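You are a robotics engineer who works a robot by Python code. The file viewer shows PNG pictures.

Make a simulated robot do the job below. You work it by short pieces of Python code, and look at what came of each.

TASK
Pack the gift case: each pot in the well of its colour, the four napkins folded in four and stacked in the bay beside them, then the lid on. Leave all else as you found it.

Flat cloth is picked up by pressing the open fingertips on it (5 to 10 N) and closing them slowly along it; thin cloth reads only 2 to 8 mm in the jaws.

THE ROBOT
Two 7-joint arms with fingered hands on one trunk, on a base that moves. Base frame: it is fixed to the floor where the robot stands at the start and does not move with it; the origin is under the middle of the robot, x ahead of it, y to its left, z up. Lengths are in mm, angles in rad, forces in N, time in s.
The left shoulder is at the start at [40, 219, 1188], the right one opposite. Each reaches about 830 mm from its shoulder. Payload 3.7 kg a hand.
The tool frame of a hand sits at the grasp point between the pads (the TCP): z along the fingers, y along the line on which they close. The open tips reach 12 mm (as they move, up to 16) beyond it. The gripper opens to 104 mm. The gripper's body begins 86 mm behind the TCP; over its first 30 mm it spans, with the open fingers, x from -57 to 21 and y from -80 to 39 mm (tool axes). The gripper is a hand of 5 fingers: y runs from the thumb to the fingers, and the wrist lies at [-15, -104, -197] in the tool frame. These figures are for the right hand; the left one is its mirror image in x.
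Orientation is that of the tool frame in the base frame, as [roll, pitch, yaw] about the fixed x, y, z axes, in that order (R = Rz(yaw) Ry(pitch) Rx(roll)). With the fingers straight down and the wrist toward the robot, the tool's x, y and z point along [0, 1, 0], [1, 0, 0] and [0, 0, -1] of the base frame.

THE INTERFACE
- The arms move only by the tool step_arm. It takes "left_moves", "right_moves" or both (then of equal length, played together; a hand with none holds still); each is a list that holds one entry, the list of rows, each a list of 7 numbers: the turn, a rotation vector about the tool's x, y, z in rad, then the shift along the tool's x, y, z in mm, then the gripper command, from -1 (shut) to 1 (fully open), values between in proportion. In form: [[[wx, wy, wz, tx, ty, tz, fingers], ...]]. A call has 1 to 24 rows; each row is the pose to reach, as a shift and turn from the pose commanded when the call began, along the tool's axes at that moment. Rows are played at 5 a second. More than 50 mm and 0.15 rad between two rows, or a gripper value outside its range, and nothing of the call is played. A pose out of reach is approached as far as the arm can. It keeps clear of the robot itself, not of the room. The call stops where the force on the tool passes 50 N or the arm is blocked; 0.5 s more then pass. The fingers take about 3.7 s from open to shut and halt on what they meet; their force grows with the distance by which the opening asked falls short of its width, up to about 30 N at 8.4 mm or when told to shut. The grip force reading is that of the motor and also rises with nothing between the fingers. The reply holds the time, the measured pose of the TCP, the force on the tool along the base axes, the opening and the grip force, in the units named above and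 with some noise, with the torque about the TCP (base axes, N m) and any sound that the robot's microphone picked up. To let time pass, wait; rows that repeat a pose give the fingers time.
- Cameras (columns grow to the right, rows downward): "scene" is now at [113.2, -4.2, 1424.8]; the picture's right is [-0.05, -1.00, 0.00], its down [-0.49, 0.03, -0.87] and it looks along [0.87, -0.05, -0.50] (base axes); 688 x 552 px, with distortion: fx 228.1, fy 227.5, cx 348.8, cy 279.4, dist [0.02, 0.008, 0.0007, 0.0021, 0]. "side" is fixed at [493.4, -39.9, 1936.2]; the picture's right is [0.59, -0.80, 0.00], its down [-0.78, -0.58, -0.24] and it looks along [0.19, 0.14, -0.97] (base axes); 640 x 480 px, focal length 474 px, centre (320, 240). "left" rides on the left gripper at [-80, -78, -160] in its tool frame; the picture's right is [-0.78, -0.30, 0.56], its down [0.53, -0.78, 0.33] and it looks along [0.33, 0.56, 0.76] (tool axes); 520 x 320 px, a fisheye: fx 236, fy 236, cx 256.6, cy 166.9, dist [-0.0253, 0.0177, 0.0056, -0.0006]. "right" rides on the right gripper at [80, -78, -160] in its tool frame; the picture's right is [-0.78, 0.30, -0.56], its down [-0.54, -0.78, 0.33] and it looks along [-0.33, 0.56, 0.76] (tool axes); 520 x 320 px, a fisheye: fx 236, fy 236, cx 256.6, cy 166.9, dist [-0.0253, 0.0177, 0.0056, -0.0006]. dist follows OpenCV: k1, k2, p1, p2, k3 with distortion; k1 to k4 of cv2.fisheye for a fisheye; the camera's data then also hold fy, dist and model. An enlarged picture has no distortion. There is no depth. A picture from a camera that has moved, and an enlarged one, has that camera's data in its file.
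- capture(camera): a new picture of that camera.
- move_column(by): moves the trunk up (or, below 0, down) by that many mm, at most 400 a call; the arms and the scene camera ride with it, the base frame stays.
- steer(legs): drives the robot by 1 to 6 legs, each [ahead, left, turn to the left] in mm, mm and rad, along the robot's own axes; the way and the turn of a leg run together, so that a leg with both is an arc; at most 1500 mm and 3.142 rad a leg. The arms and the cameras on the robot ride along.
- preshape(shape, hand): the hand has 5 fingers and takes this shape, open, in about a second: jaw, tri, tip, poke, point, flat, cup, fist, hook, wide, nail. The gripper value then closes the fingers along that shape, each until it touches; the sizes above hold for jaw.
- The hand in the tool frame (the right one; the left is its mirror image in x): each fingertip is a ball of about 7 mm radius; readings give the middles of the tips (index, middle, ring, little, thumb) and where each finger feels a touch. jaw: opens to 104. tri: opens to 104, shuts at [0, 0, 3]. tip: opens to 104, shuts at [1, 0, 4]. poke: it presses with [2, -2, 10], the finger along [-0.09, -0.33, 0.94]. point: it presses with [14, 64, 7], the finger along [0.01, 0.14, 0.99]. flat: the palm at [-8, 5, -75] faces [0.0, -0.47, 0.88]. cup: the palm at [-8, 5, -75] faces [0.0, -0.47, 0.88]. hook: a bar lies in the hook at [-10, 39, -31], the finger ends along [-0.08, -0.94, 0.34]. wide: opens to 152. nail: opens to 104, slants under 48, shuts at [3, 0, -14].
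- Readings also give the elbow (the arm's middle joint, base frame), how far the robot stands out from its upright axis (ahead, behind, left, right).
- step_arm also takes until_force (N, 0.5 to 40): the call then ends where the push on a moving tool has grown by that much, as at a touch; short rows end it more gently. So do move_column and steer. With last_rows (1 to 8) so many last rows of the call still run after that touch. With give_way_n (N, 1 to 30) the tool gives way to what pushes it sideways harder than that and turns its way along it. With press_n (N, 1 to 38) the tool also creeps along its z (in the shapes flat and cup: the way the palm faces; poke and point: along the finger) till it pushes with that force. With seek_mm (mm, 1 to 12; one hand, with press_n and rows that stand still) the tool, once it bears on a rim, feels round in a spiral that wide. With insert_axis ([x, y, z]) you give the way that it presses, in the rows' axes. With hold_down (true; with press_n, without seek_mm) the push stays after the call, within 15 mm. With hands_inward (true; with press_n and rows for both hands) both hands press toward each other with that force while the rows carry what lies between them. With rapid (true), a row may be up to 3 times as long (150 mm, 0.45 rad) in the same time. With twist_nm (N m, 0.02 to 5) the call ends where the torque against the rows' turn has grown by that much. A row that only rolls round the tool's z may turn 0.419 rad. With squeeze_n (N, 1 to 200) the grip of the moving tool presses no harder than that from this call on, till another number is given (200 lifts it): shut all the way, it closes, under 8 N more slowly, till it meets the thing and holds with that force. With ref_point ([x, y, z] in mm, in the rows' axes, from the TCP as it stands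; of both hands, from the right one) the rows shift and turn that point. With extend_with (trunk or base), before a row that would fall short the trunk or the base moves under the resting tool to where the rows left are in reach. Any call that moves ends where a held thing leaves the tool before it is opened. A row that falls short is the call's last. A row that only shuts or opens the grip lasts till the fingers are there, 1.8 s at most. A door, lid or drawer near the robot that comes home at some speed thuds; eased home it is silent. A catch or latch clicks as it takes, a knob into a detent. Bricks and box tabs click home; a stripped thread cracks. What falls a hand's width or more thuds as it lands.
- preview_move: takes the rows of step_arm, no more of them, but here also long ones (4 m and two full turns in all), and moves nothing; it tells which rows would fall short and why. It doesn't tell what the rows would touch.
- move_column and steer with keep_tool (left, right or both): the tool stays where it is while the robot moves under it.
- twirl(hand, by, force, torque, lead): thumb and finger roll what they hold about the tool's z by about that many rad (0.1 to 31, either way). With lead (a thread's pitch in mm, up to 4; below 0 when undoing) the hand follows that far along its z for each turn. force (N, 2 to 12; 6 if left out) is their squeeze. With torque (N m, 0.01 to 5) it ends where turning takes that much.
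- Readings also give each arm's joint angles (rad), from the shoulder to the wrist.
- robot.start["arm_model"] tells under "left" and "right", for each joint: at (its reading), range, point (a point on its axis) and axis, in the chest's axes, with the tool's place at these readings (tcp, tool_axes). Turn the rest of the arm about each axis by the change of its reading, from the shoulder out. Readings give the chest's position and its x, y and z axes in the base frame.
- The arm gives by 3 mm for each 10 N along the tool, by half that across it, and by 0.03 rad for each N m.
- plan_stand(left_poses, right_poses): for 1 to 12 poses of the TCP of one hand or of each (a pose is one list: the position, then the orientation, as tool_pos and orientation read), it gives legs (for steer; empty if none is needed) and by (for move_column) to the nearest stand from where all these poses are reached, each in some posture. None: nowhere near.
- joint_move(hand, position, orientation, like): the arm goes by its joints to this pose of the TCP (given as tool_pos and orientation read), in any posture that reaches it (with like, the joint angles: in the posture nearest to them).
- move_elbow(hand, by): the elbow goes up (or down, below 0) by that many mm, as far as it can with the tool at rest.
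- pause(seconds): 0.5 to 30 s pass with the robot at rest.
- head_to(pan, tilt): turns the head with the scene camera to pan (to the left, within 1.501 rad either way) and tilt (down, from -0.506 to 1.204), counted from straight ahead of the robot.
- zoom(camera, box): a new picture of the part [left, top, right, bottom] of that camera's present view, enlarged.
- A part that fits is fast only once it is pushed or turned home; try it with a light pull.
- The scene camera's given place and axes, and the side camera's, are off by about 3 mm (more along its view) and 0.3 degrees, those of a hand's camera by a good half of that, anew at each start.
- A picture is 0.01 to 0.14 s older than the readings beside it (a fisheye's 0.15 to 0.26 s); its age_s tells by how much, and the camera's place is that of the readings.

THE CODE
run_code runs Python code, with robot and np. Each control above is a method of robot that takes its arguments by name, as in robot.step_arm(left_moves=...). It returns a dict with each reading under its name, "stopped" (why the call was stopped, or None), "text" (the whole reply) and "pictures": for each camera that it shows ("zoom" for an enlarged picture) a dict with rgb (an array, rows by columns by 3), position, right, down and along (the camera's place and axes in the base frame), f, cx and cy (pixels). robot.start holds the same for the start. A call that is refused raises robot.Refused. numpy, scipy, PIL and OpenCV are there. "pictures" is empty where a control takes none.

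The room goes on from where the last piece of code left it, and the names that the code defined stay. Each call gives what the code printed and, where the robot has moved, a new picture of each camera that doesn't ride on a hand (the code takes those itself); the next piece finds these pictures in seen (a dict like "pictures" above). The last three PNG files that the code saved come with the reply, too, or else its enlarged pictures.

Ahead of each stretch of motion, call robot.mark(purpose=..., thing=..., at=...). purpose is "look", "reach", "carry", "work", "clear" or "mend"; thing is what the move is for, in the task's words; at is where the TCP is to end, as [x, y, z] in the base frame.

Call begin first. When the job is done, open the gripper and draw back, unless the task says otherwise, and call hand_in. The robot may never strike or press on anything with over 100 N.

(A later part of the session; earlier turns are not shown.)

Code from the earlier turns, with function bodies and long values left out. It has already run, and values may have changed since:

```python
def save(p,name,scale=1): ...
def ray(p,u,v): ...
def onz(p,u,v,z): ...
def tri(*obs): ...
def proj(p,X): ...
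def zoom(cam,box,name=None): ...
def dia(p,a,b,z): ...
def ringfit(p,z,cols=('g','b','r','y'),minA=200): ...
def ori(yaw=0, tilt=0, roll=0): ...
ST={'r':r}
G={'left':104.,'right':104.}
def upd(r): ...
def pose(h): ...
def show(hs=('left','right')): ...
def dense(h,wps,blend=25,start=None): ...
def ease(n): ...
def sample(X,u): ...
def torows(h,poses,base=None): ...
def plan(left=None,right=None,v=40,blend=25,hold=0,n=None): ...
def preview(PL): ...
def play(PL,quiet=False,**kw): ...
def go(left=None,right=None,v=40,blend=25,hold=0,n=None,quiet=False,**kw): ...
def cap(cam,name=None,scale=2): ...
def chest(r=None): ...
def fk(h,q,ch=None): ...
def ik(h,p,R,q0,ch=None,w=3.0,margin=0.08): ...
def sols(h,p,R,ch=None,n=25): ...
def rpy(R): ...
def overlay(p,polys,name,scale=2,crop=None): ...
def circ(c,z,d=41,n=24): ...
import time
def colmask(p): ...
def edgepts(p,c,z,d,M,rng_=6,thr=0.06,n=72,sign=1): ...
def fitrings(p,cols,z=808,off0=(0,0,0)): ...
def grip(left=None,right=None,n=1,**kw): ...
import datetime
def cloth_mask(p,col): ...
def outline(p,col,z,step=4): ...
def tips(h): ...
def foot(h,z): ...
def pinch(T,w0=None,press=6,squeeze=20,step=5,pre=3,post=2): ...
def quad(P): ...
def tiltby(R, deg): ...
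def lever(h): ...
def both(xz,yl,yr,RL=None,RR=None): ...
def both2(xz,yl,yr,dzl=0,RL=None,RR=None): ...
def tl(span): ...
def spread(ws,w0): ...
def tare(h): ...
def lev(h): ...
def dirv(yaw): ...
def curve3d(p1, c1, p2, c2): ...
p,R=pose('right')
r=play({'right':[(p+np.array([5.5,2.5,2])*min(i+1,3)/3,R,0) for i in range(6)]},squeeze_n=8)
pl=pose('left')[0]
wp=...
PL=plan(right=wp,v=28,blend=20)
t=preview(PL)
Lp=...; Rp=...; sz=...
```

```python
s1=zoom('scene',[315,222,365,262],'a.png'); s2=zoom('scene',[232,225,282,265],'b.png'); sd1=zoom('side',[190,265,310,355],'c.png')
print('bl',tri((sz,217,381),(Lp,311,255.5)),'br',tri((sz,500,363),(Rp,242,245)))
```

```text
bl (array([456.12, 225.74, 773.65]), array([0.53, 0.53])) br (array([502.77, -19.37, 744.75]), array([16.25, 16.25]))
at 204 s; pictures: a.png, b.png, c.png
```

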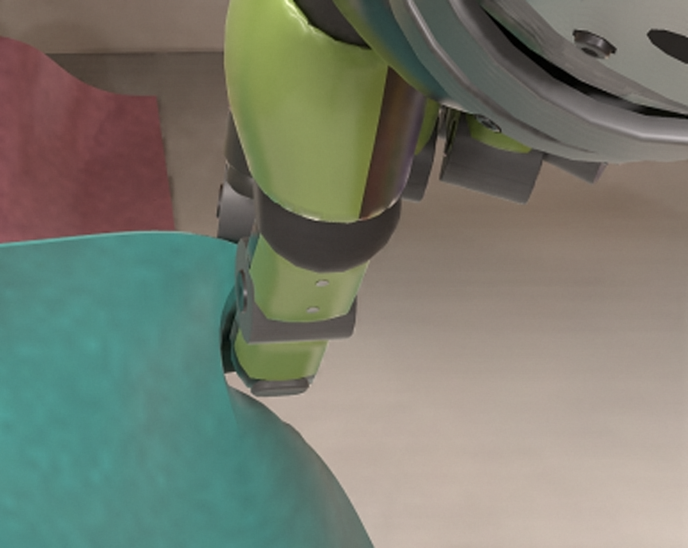

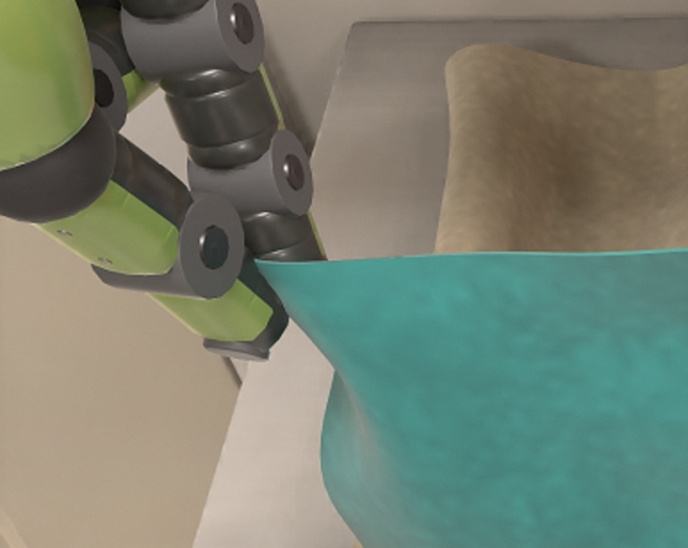

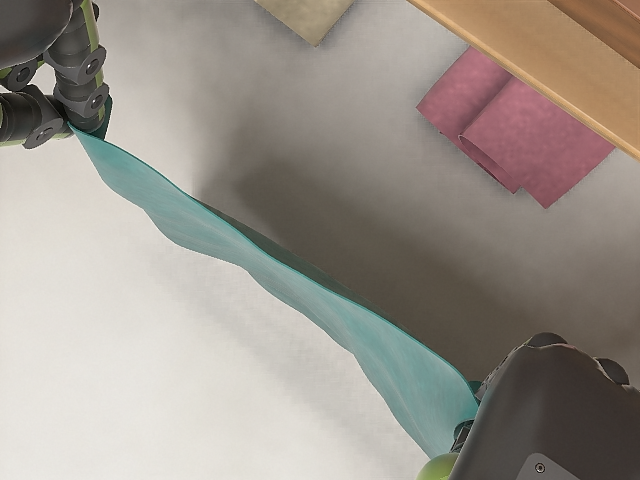

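```python
robot.mark(purpose='work',thing='teal napkin (first fold)',at=[425,233,815])
YL,YR=234,22
PL=plan(**both2([(462,997),(392,928),(315,852)],YL,YR,0),v=24,blend=20)
t=preview(PL); print(t,len(PL['left']))
if 'every row' in t:
    play(PL); a=zoom('scene',[220,230,400,374],'a.png')
    go(**both2([(365,845),(415,818)],YL,YR,0),v=20)
    time.sleep(.3); Lp=cap('left','b.png'); Rp=cap('right','c.png'); sz=zoom('scene',[250,275,370,371])
```

```text
every row is in reach
left fingertips at the last pose, as now bent (base frame): [[313.0, 231.0, 850.0], [313.0, 257.0, 908.0], [311.0, 275.0, 909.0], [310.0, 288.0, 911.0], [308.0, 238.0, 848.0]]
right fingertips at the last pose, as now bent (base frame): [[319.0, 24.0, 848.0], [312.0, -1.0, 907.0], [311.0, -19.0, 909.0], [310.0, -32.0, 912.0], [308.0, 20.0, 849.0]] 12
t 207.3 stopped None {}
  left [313.9 235.  852.1] yaw -2.0 z-axis [-0.01, -0.238, -0.971] F [0.6, 0.0, -0.1] w 0.0 gf 29.6 elb [64.0, 531.9, 1140.9] {}
  right [314.6  21.3 852.4] yaw 0.9 z-axis [-0.004, 0.243, -0.97] F [-1.3, 0.5, 0.0] w 0.0 gf 8.3 elb [222.1, -323.0, 949.9] {}
  >> ["left joints allow a turn about the tool's z of: [0.349, -0.175]", "right joints allow a turn about the tool's z of: [0.349, -1.571]"]
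t 209.2 stopped None {}
  left [415.5 233.8 818.6] yaw -2.0 z-axis [-0.009, -0.242, -0.97] F [0.5, 0.1, -0.3] w 0.0 gf 30.5 elb [112.2, 504.0, 1069.1] {}
  right [415.9  22.  818.2] yaw 1.1 z-axis [-0.001, 0.24, -0.971] F [-2.1, 0.4, -0.2] w 0.0 gf 8.0 elb [241.0, -324.9, 967.0] {}
  >> ["left joints allow a turn about the tool's z of: [0.349, -2.094]", "right joints allow a turn about the tool's z of: [0.873, -1.222]"]
at 210 s; pictures: scene, side, a.png, b.png, c.png
```

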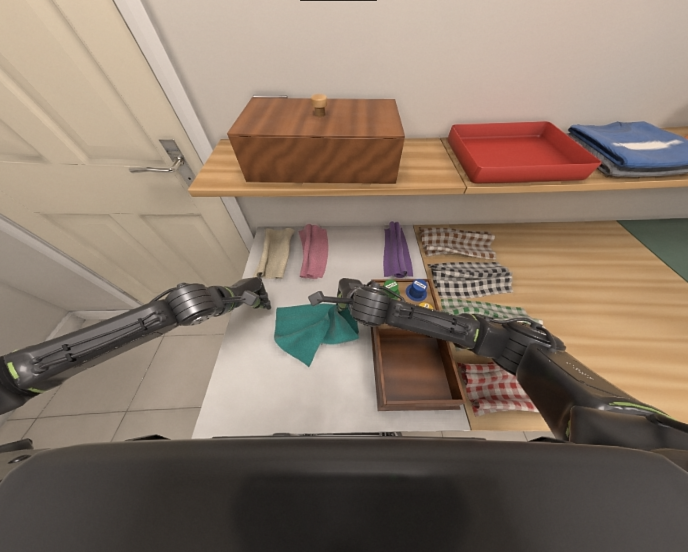

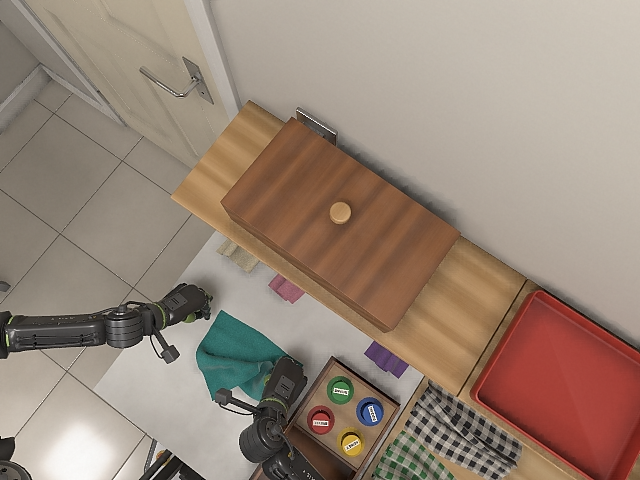

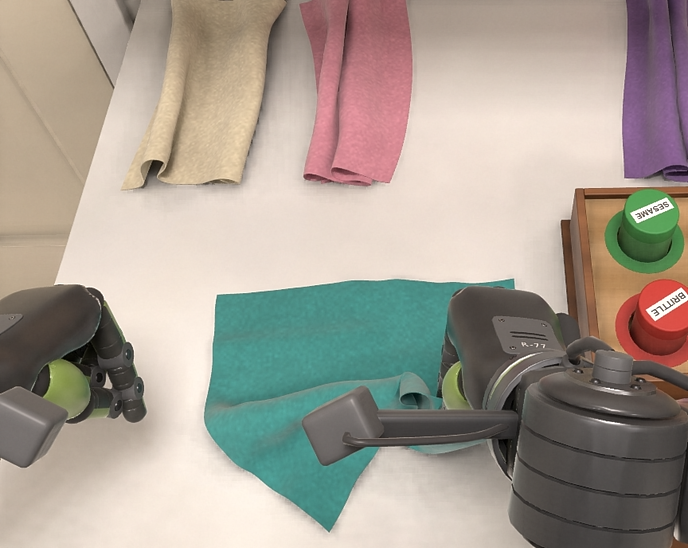

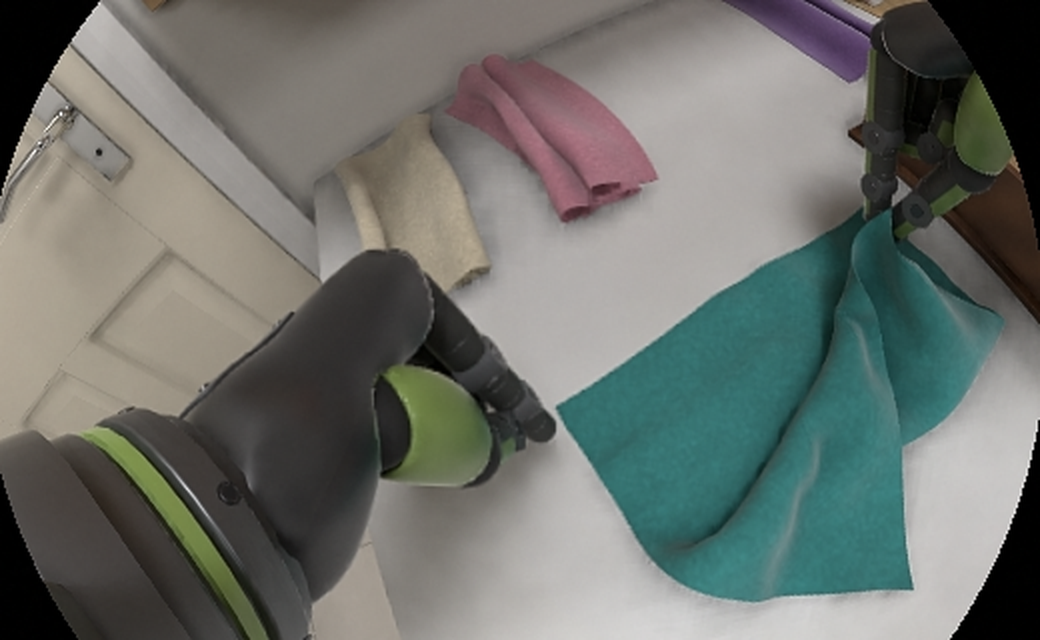

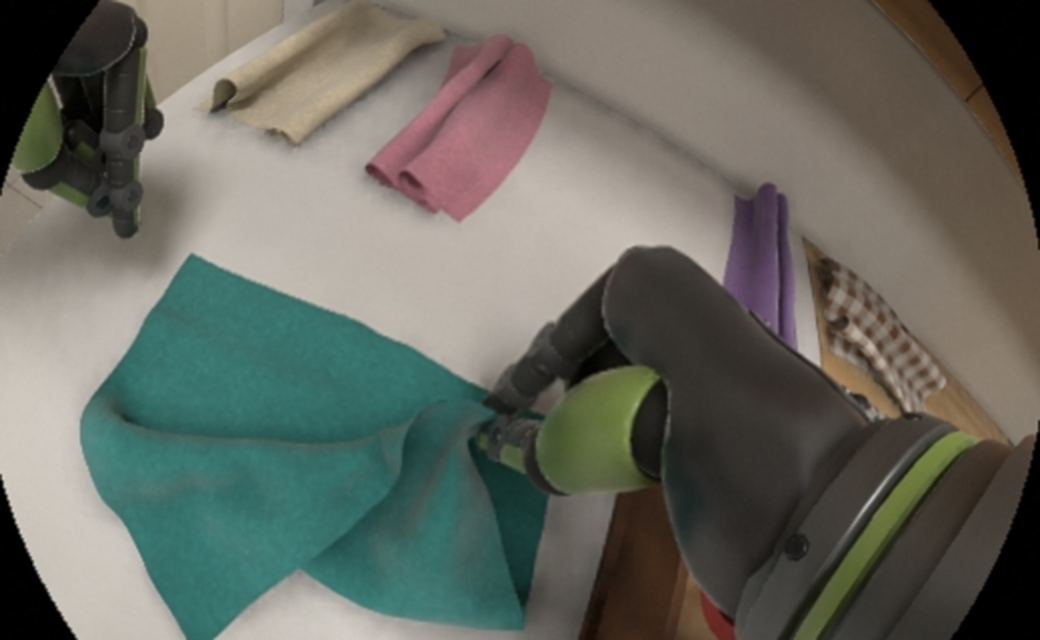

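```python
import inspect
a=zoom('scene',[220,230,420,400],'a')
s=cap('side','s')
sc=cap('scene','sc')
print(pose('left')[0],pose('right')[0],G)
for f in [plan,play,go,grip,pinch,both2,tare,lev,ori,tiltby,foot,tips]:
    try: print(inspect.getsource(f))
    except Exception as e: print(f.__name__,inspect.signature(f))
print(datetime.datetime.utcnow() if hasattr(datetime,'datetime') else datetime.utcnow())
```

```text
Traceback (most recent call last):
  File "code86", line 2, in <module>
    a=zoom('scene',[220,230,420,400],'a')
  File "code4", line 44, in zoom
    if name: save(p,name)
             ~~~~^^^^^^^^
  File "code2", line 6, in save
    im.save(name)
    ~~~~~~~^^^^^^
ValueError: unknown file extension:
at 212 s; pictures: 345_zoom.png
```

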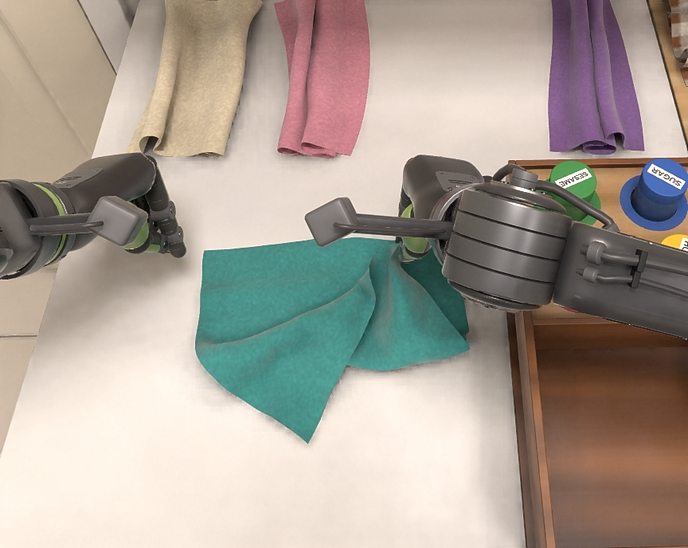

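```python
a=zoom('scene',[250,275,370,371],'a.png')
s=zoom('side',[230,180,480,400],'s.png')
import time
print(pose('left')[0],pose('right')[0],G)
```

```text
[415.5 233.8 818.6] [415.9  22.  818.2] {'left': np.float64(0.0), 'right': np.float64(0.0)}
at 215 s; pictures: a.png, s.png
```

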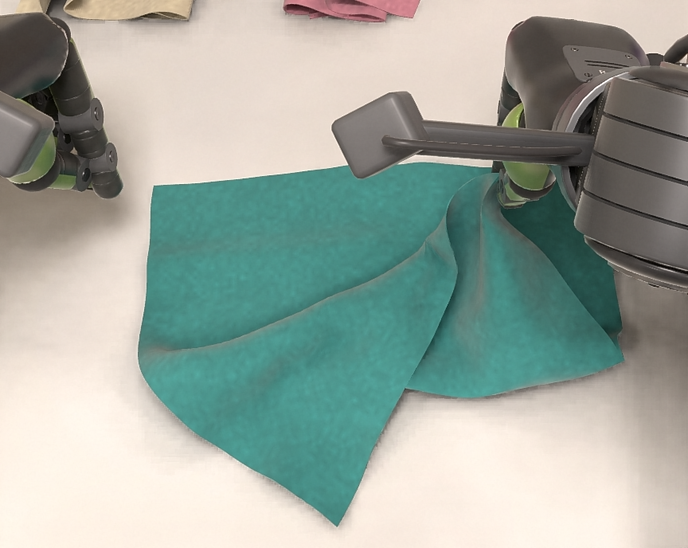

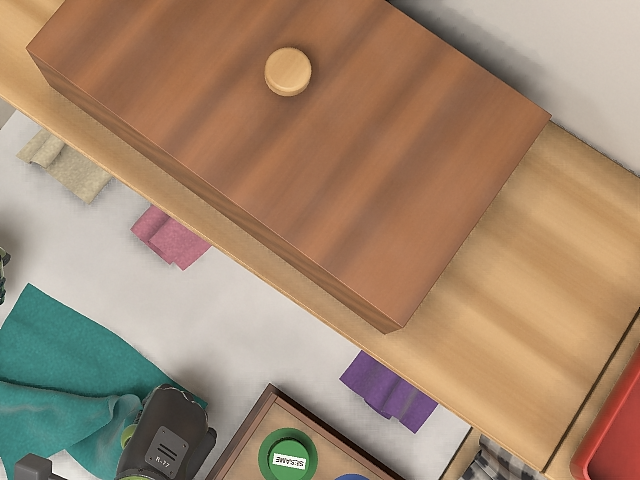

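```python
S=robot.capture(camera='side')['pictures']['side']
uv=proj(S,np.array([[340,110,756.]]))[0]; print(uv)
s=zoom('side',[uv[0]-90,min(uv[1]-67,480-135),uv[0]+90,min(uv[1]+68,480)],'s.png')
time.sleep(.3)
l=cap('left','l.png'); r_=cap('right','r.png')
for nm,(u,v) in dict(fl=(154,186),lfold=(139,358),nl=(338,526),mid=(405,389),rfold=(623,362),rb=(470,398)).items(): print(nm,onz(a,u,v,756).round())
```

```text
[231.89 370.88]
fl [439. 228. 756.]
lfold [341. 217. 756.]
nl [259. 108. 756.]
mid [325.  81. 756.]
rfold [339. -28. 756.]
rb [321.  49. 756.]
at 218 s; pictures: s.png, l.png, r.png
```

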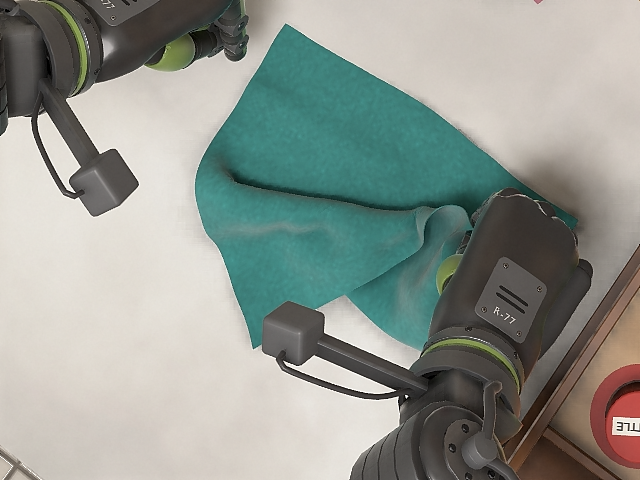

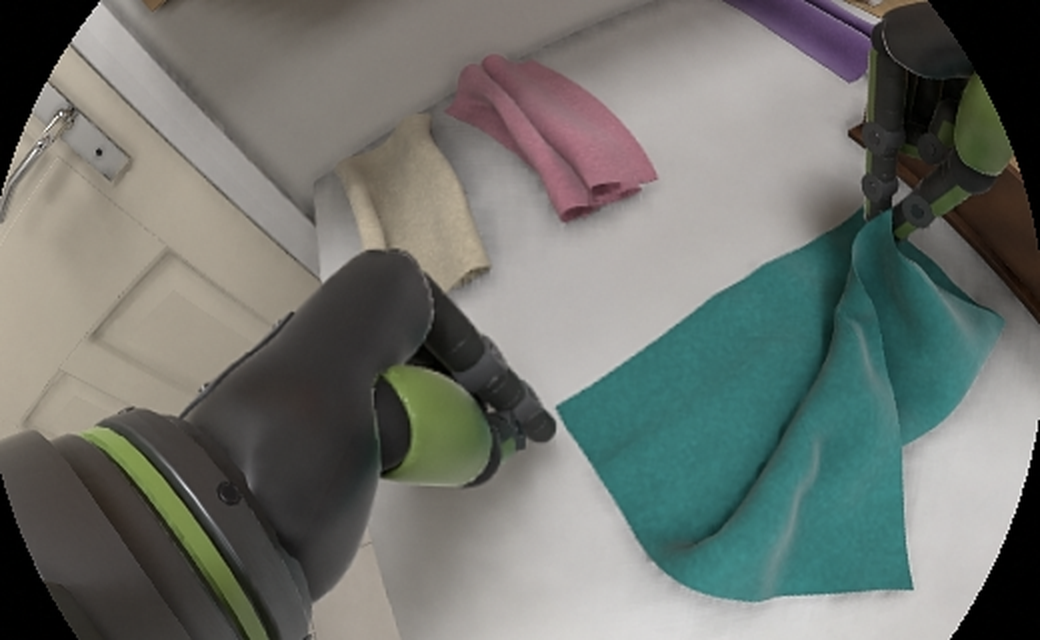

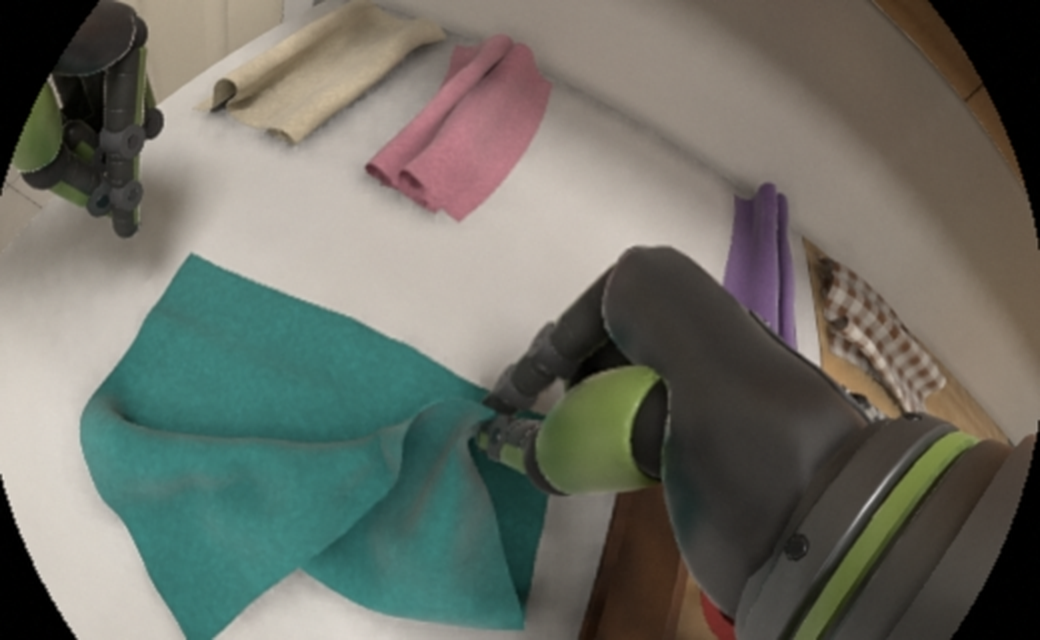

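```python
print(np.array(ST['r']['right_fingertips']).round()); print(np.array(ST['r']['left_fingertips']).round())
print(ST['r']['text'][:2500])
PL=plan(left=[([360,190,835],ori(-2,0,-14),16),([292,120,800],ori(0,0,-14),14),([291,117,782],ori(0,0,-14),14)],
        right=[([385,8,845],ori(2,3,12),0),([335,-5,855],ori(4,8,10),0),([278,-12,832],ori(6,12,8),0)],v=30)
print(len(PL['left'])); print(preview(PL))
for yaw in (-30,-50):
    PL2=plan(left=[([292,120,800],ori(0,0,-14),14),([291,117,772],ori(0,0,-14),14),([222,192,772],ori(yaw,0,-14),14)],v=40); print(preview(PL2))
for t in (0,15,25):
    PL3=plan(right=[([335,-5,855],ori(4,8,10),0),([278,-12,832],ori(6,12,8),0),([226,-22,776],ori(20,t,0),0)],v=40); print(t,preview(PL3))
```

```text
[[  2.   5.   4.]
 [ -8.  -2. -60.]
 [-25.  -4. -64.]
 [-38.  -5. -71.]
 [ -2.  -5.   3.]]
[[ -2.  -6.   2.]
 [  8.  -4. -48.]
 [ 26.  -8. -55.]
 [ 37.  -8. -62.]
 [  8.   2.   0.]]
time_s: 209.2
left_tool_pos: [415.5, 233.8, 818.6]
left_orientation: [-3.141, 0.245, 1.536]
left_ft_force: [0.5, 0.1, -0.3]
left_wrist_torque: [0.02, 0.01, -0.03]
left_width: 0.0
left_grasp_force: 30.5
left_shape: tip
left_fingertips: [[-2.5, -6.3, 1.6], [8.2, -4.4, -47.8], [25.5, -7.9, -55.4], [36.6, -8.5, -61.5], [8.1, 2.2, 0.5]]
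left_joint angles: [0.454, 1.164, -0.946, 2.108, 0.581, -0.829, 1.11]
left_elbow: [112.2, 504.0, 1069.1]
right_tool_pos: [415.9, 22.0, 818.2]
right_orientation: [3.138, -0.242, 1.591]
right_ft_force: [-2.1, 0.4, -0.2]
right_wrist_torque: [-0.06, -0.28, -0.14]
right_width: 0.0
right_grasp_force: 8.0
right_shape: tip
right_fingertips: [[2.4, 5.0, 4.5], [-8.5, -2.5, -59.6], [-25.1, -3.8, -64.5], [-37.5, -5.0, -71.4], [-2.0, -4.9, 2.7]]
right_joint angles: [0.714, 0.4, -1.283, 1.97, 0.216, -1.401, 1.436]
right_elbow: [241.0, -324.9, 967.0]
left joints allow a turn about the tool's z of: [0.349, -2.094]
right joints allow a turn about the tool's z of: [0.873, -1.222]
trunk travel left (down, up): [-426.0, 45.0]
robot x, y, heading: [-1.4, -1.4, 0.001]
stands out: [460.0, 320.0, 580.0, 390.0]
chest position: [1.5, 1.5, 1189.1]
chest axes: [[1.0, 0.0, -0.0014], [0.0, 1.0, -0.0013], [0.0014, 0.0013, 1.0]]
head pan, tilt: [0.002, 0.948]
9
every row is in reach
left fingertips at the last pose, as now bent (base frame): [[286.0, 114.0, 781.0], [287.0, 137.0, 826.0], [284.0, 155.0, 829.0], [282.0, 167.0, 833.0], [293.0, 125.0, 779.0]]
right fingertips at the last pose, as now bent (base frame): [[282.0, -8.0, 830.0], [264.0, -30.0, 887.0], [264.0, -47.0, 891.0], [263.0, -60.0, 894.0], [273.0, -13.0, 828.0]]
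every row is in reach
left fingertips at the last pose, as now bent (base frame): [[216.0, 192.0, 771.0], [229.0, 212.0, 816.0], [235.0, 228.0, 819.0], [239.0, 240.0, 823.0], [228.0, 198.0, 769.0]]
every row is in reach
left fingertips at the last pose, as now bent (base frame): [[217.0, 194.0, 771.0], [235.0, 208.0, 816.0], [247.0, 222.0, 819.0], [255.0, 231.0, 823.0], [230.0, 196.0, 769.0]]
0 every row is in reach
right fingertips at the last pose, as now bent (base frame): [[229.0, -17.0, 772.0], [225.0, -30.0, 835.0], [230.0, -47.0, 841.0], [233.0, -58.0, 847.0], [221.0, -24.0, 773.0]]
15 every row is in reach
right fingertips at the last pose, as now bent (base frame): [[229.0, -17.0, 773.0], [211.0, -36.0, 832.0], [214.0, -52.0, 837.0], [216.0, -65.0, 843.0], [222.0, -24.0, 772.0]]
25 every row is in reach
right fingertips at the last pose, as now bent (base frame): [[230.0, -17.0, 774.0], [202.0, -39.0, 828.0], [204.0, -56.0, 833.0], [205.0, -68.0, 838.0], [222.0, -24.0, 771.0]]
at 220 s; pictures: scene, side
```

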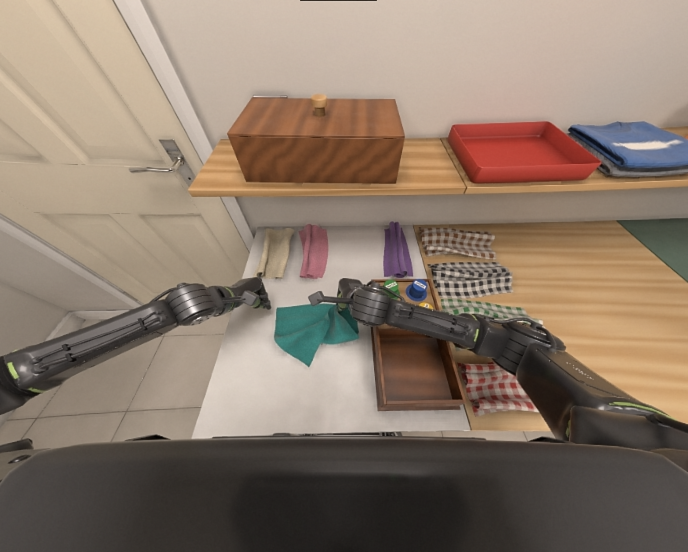

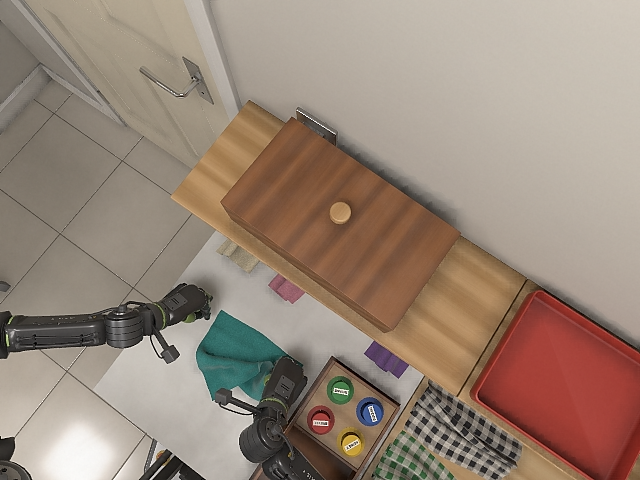

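```python
robot.mark(purpose='mend',thing='teal napkin',at=[291,117,785])
PL=plan(left=[([365,195,832],ori(-2,0,-18),34),([294,122,802],ori(0,0,-25),22),([291,118,785],ori(0,0,-25),14)],
        right=[([385,8,845],ori(2,3,14),0),([335,-5,855],ori(3,6,14),0),([280,-12,834],ori(4,10,14),0)],v=26)
t=preview(PL); print(t.split('\n')[0])
if 'every row' in t: play(PL)
a=zoom('scene',[250,275,390,387],'a.png'); print(tips('left').round(1))
time.sleep(.3); l=cap('left','l.png'); s=zoom('side',[130,300,310,435],'s.png')
```

```text
every row is in reach
t 223.5 stopped None {}
  left [291.5 118.3 784.4] yaw 0.0 z-axis [0.0, -0.421, -0.907] F [0.4, -0.1, -0.3] w 11.9 gf 0.0 elb [60.0, 475.1, 1002.0] {}
  right [279.2 -11.9 834.2] yaw 3.8 z-axis [0.151, 0.254, -0.955] F [-1.1, 0.6, 0.0] w 0.0 gf 7.8 elb [175.1, -370.9, 944.9] {}
  >> ["left joints allow a turn about the tool's z of: [5.585, -1.222]", "right joints allow a turn about the tool's z of: [1.047, -3.84]"]
[[305.3 115.5 781. ]
 [287.5 145.8 823.3]
 [285.2 164.  824.3]
 [283.5 178.4 825.3]
 [276.8 117.5 782.2]]
at 224 s; pictures: scene, side, a.png, l.png, s.png
```

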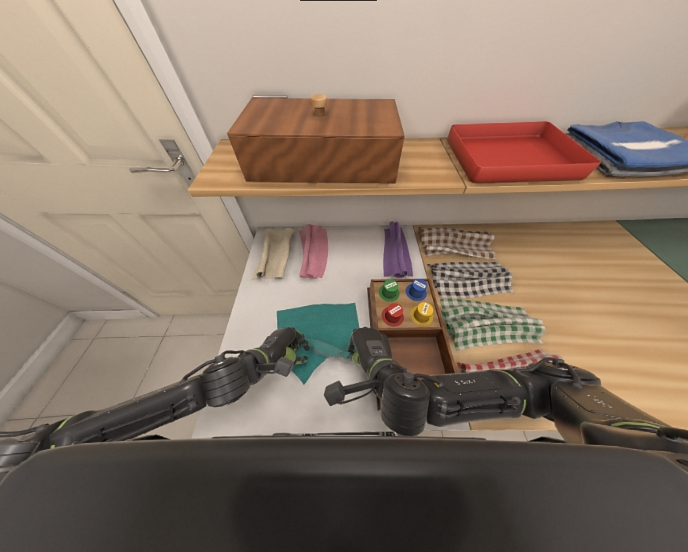

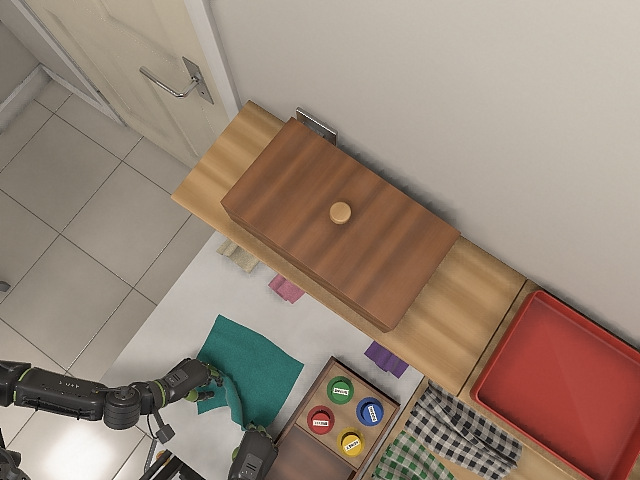

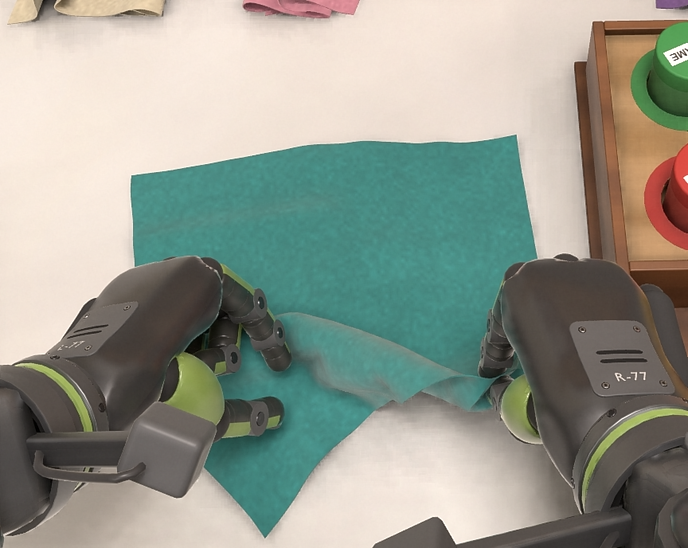

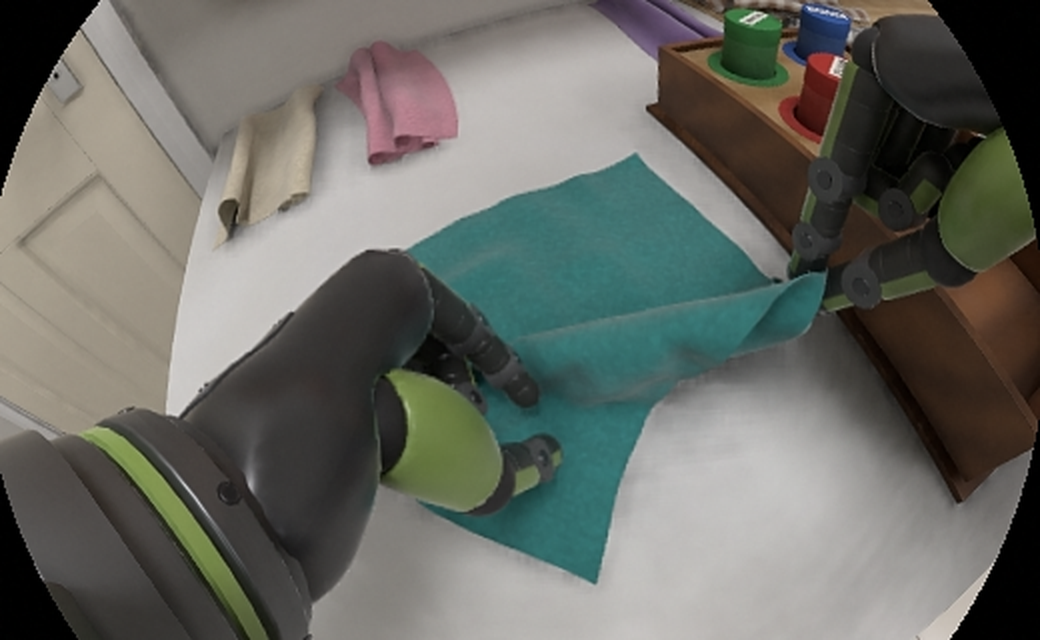

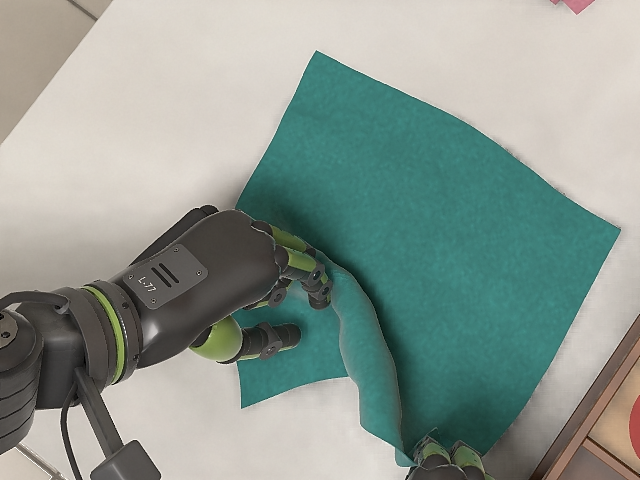

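```python
for nm,(u,v) in dict(fl=(132,176),fr=(517,135),nl=(266,538),e1=(205,465),e2=(300,490),e3=(375,411),le=(134,265),re=(537,258)).items(): print(nm,onz(a,u,v,755).round())
for nm,(u,v) in dict(fl=(317,51),fr=(621,229),nl=(242,408),e1=(238,365),e3=(348,377),le=(238,208),re=(490,450)).items(): print(nm,onz(s,u,v,755).round())
print(onz(l,597/2,582/2,759).round())
```

```text
fl [427. 226. 755.]
fr [458. -20. 755.]
nl [215. 116. 755.]
e1 [252. 153. 755.]
e2 [239. 100. 755.]
e3 [281.  62. 755.]
le [367. 213. 755.]
re [372. -30. 755.]
fl [426. 220. 755.]
fr [456. -22. 755.]
nl [215. 112. 755.]
e1 [234. 131. 755.]
e3 [272.  67. 755.]
le [312. 196. 755.]
re [292. -37. 755.]
[220. 113. 759.]
at 224 s; pictures: none, as the robot has not moved
```

```python
robot.mark(purpose='mend',thing='teal napkin',at=[212,178,772])
PL=plan(left=[([262,117,786],ori(0,0,-25),14),([248,116,783],ori(0,0,-25),14),([248,116,773],ori(0,0,-25),14)],
        right=[([255,-17,815],ori(8,14,8),0),([236,-22,787],ori(12,18,3),0)],v=20,blend=8)
t=preview(PL); print(t.split('\n')[0])
if 'every row' in t: play(PL)
a=zoom('scene',[250,285,390,397],'a.png'); print(tips('left').round(1))
time.sleep(.3); l=cap('left','l.png'); s=zoom('side',[130,320,310,455],'s.png')
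```

```text
every row is in reach
t 225.2 stopped None {}
  left [248.3 115.9 772.9] yaw -0.1 z-axis [-0.0, -0.42, -0.908] F [0.6, 0.0, -0.2] w 11.9 gf 0.0 elb [32.9, 477.9, 1005.1] {}
  right [235.  -22.3 786.2] yaw 12.0 z-axis [0.296, 0.115, -0.948] F [-1.3, 0.4, -0.4] w 0.0 gf 7.8 elb [147.9, -366.9, 930.0] {}
  >> ["left joints allow a turn about the tool's z of: [5.411, -1.222]", "right joints allow a turn about the tool's z of: [1.222, -2.094]"]
[[262.1 113.1 769.5]
 [244.3 143.4 811.9]
 [242.1 161.6 812.8]
 [240.4 176.  813.9]
 [233.6 115.1 770.7]]
at 225 s; pictures: scene, side, a.png, l.png, s.png
```

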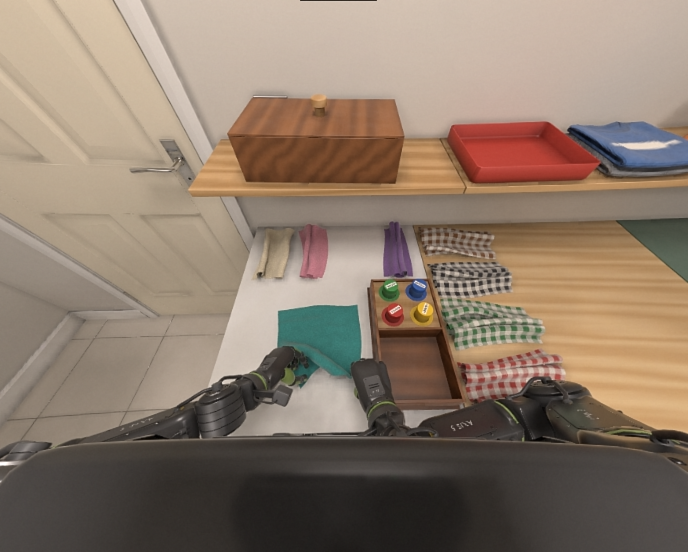

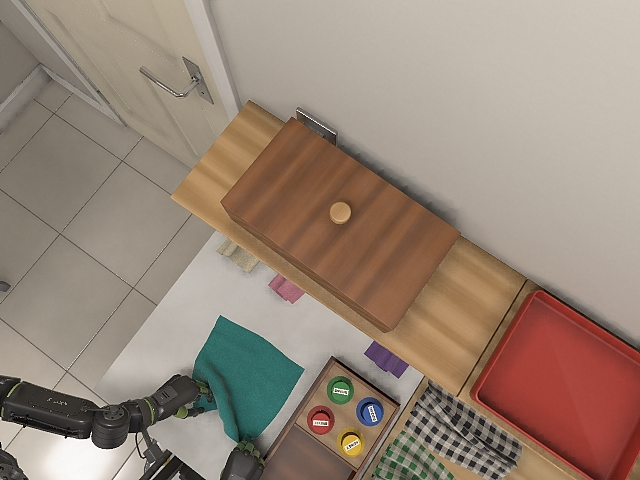

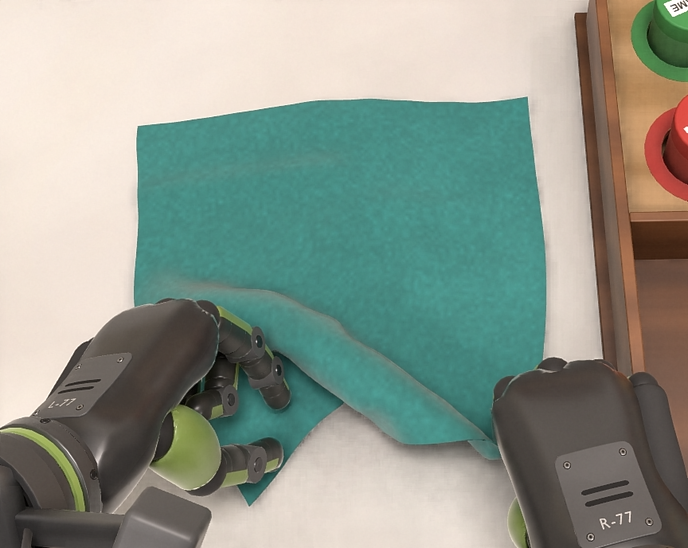

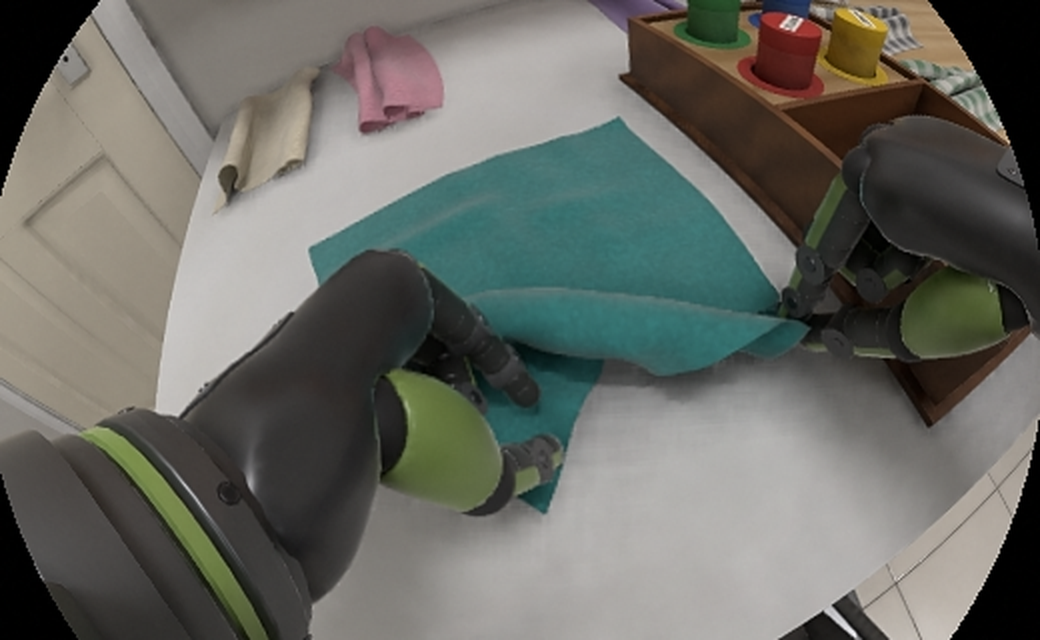

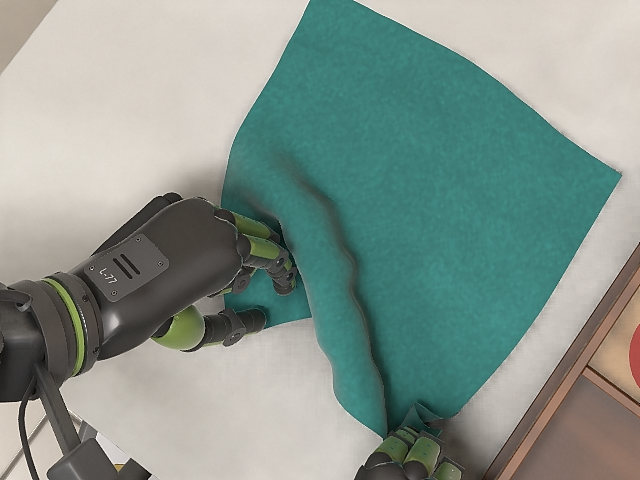

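```python
PL=plan(left=[([228,150,772.5],ori(-22,0,-22),14),([211,177,772.3],ori(-40,0,-20),14)],v=13,blend=15)
p0,R0=pose('left'); PL['left']=[(np.array([248,116,772.5]),ori(0,0,-25),14)]*3+list(PL['left'])
t=preview(PL); print(t.split('\n')[0],len(PL['left']))
if 'every row' in t: play(PL,press_n=5)
a=zoom('scene',[250,285,390,397],'a.png'); print(tips('left').round(1))
time.sleep(.3); l=cap('left','l.png'); s=zoom('side',[130,310,310,445],'s.png')
```

```text
every row is in reach 21
t 229.9 stopped None {}
  left [211.8 171.7 769.3] yaw -40.0 z-axis [-0.214, -0.275, -0.937] F [1.9, -1.9, 7.3] w 11.0 gf 0.5 elb [78.1, 525.1, 1110.2] {'left_touch': [[4.1, 13.7, 11.5], None, None, None, [5.0, -12.2, 10.7]]}
  >> ["left joints allow a turn about the tool's z of: [0.0, -1.745]"]
[[220.6 161.7 765.6]
 [224.7 194.  811.6]
 [234.4 209.5 813.8]
 [239.9 219.5 815.3]
 [203.1 176.9 767.2]]
at 230 s; pictures: scene, side, a.png, l.png, s.png
```

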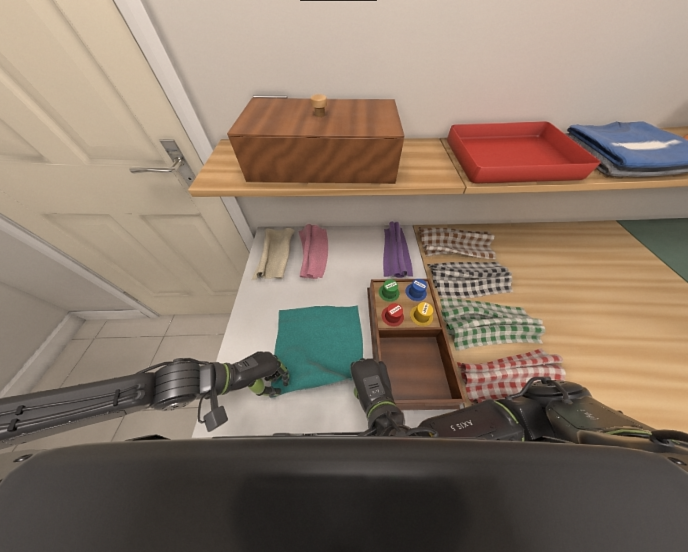

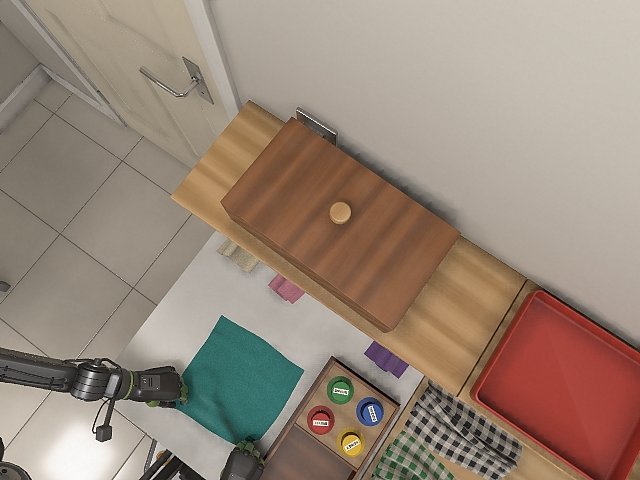

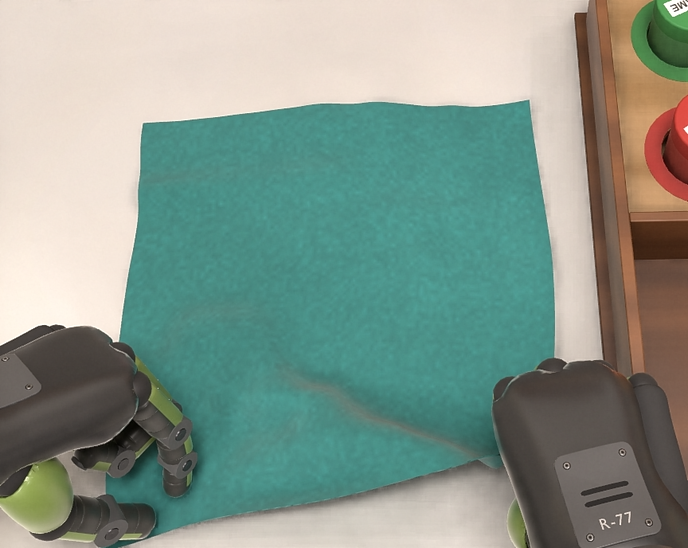

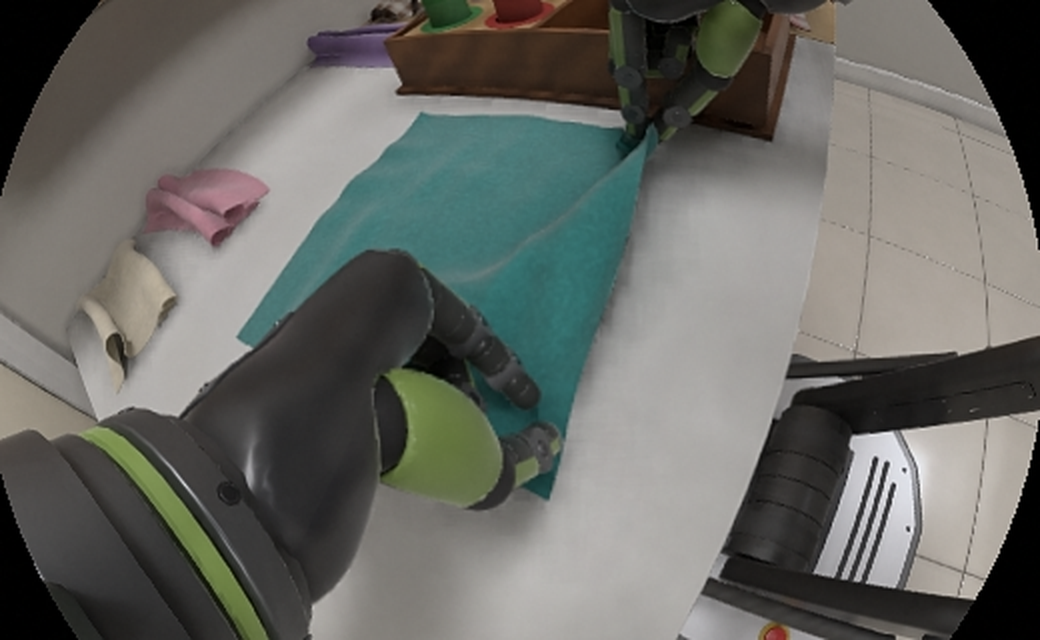

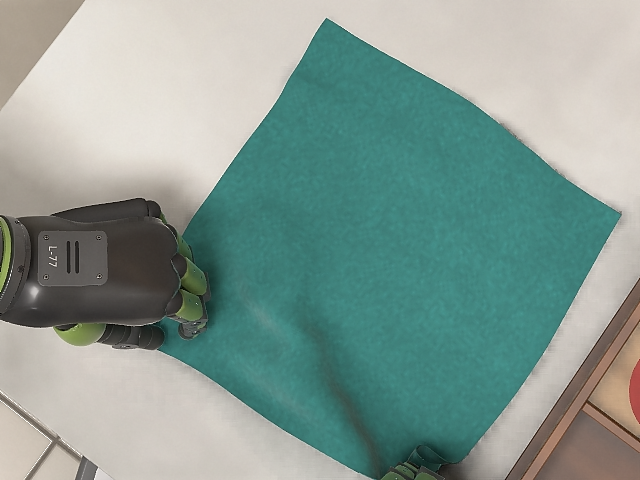

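```python
print(pose('left')[0],pose('right')[0],G)
time.sleep(.3); r_=cap('right','r.png')
lz=zoom('left',[280,35,370,100],'l.png')
s=zoom('side',[200,400,290,468],'s.png')
print(ST['r']['time_s'])
```

```text
[211.8 171.7 769.3] [235.1 -22.2 786.4] {'left': np.float64(14.0), 'right': np.float64(0.0)}
229.9
at 230 s; pictures: r.png, l.png, s.png
```

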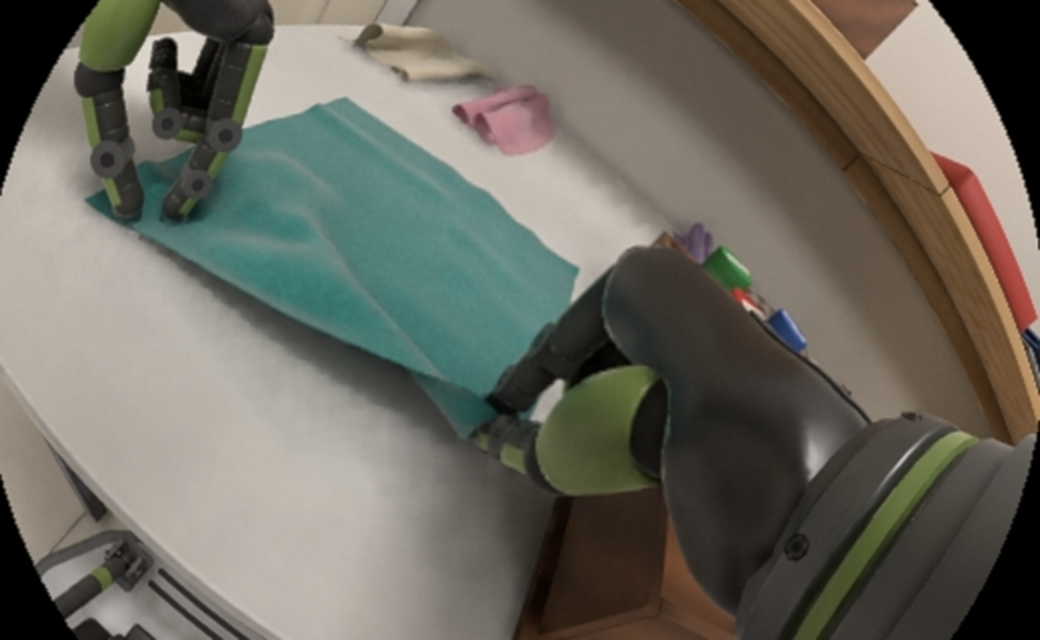

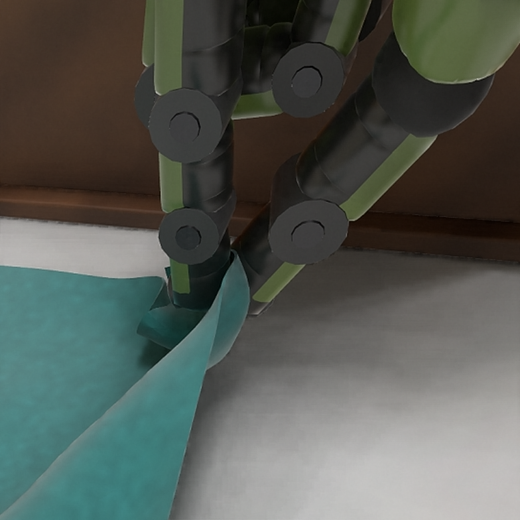

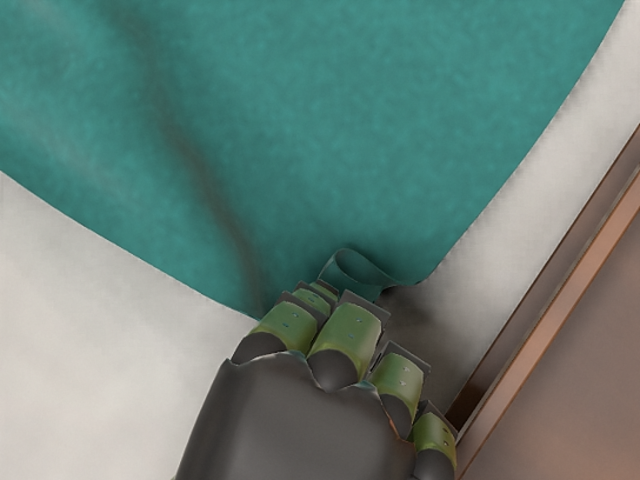

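```python
robot.mark(purpose='mend',thing='teal napkin',at=[205,-18,777])
PL=plan(right=[([218,-21,781],ori(4,18,2),0),([205,-18,777],ori(-4,18,0),0)],v=12,blend=8)
t=preview(PL); print(t,len(PL['right']))
if 'every row' in t: play(PL)
a=zoom('scene',[250,285,390,397],'a.png')
time.sleep(.3); lz=zoom('left',[280,35,380,105],'l.png')
s=zoom('side',[200,400,290,468],'s.png')
```

```text
right hand would fall short: row 4, 5, 6, 7, 8, 9, 10 (row 4: the arm would meet the robot's body; short by 5.0 mm and 0.035 rad; no clear posture reaches the last pose from here; it does with the base -71.0 mm ahead and 71.0 to the left; it does with the tool turned by [0.035, 0.524, 0.0] rad about the base axes; with extend_with the robot looks for a place from which the rows are in reach)
right fingertips at the last pose, as now bent (base frame): [[211.0, -15.0, 775.0], [184.0, -24.0, 832.0], [180.0, -41.0, 838.0], [177.0, -53.0, 843.0], [201.0, -19.0, 773.0]] 10
at 230 s; pictures: scene, side, a.png, l.png, s.png
```

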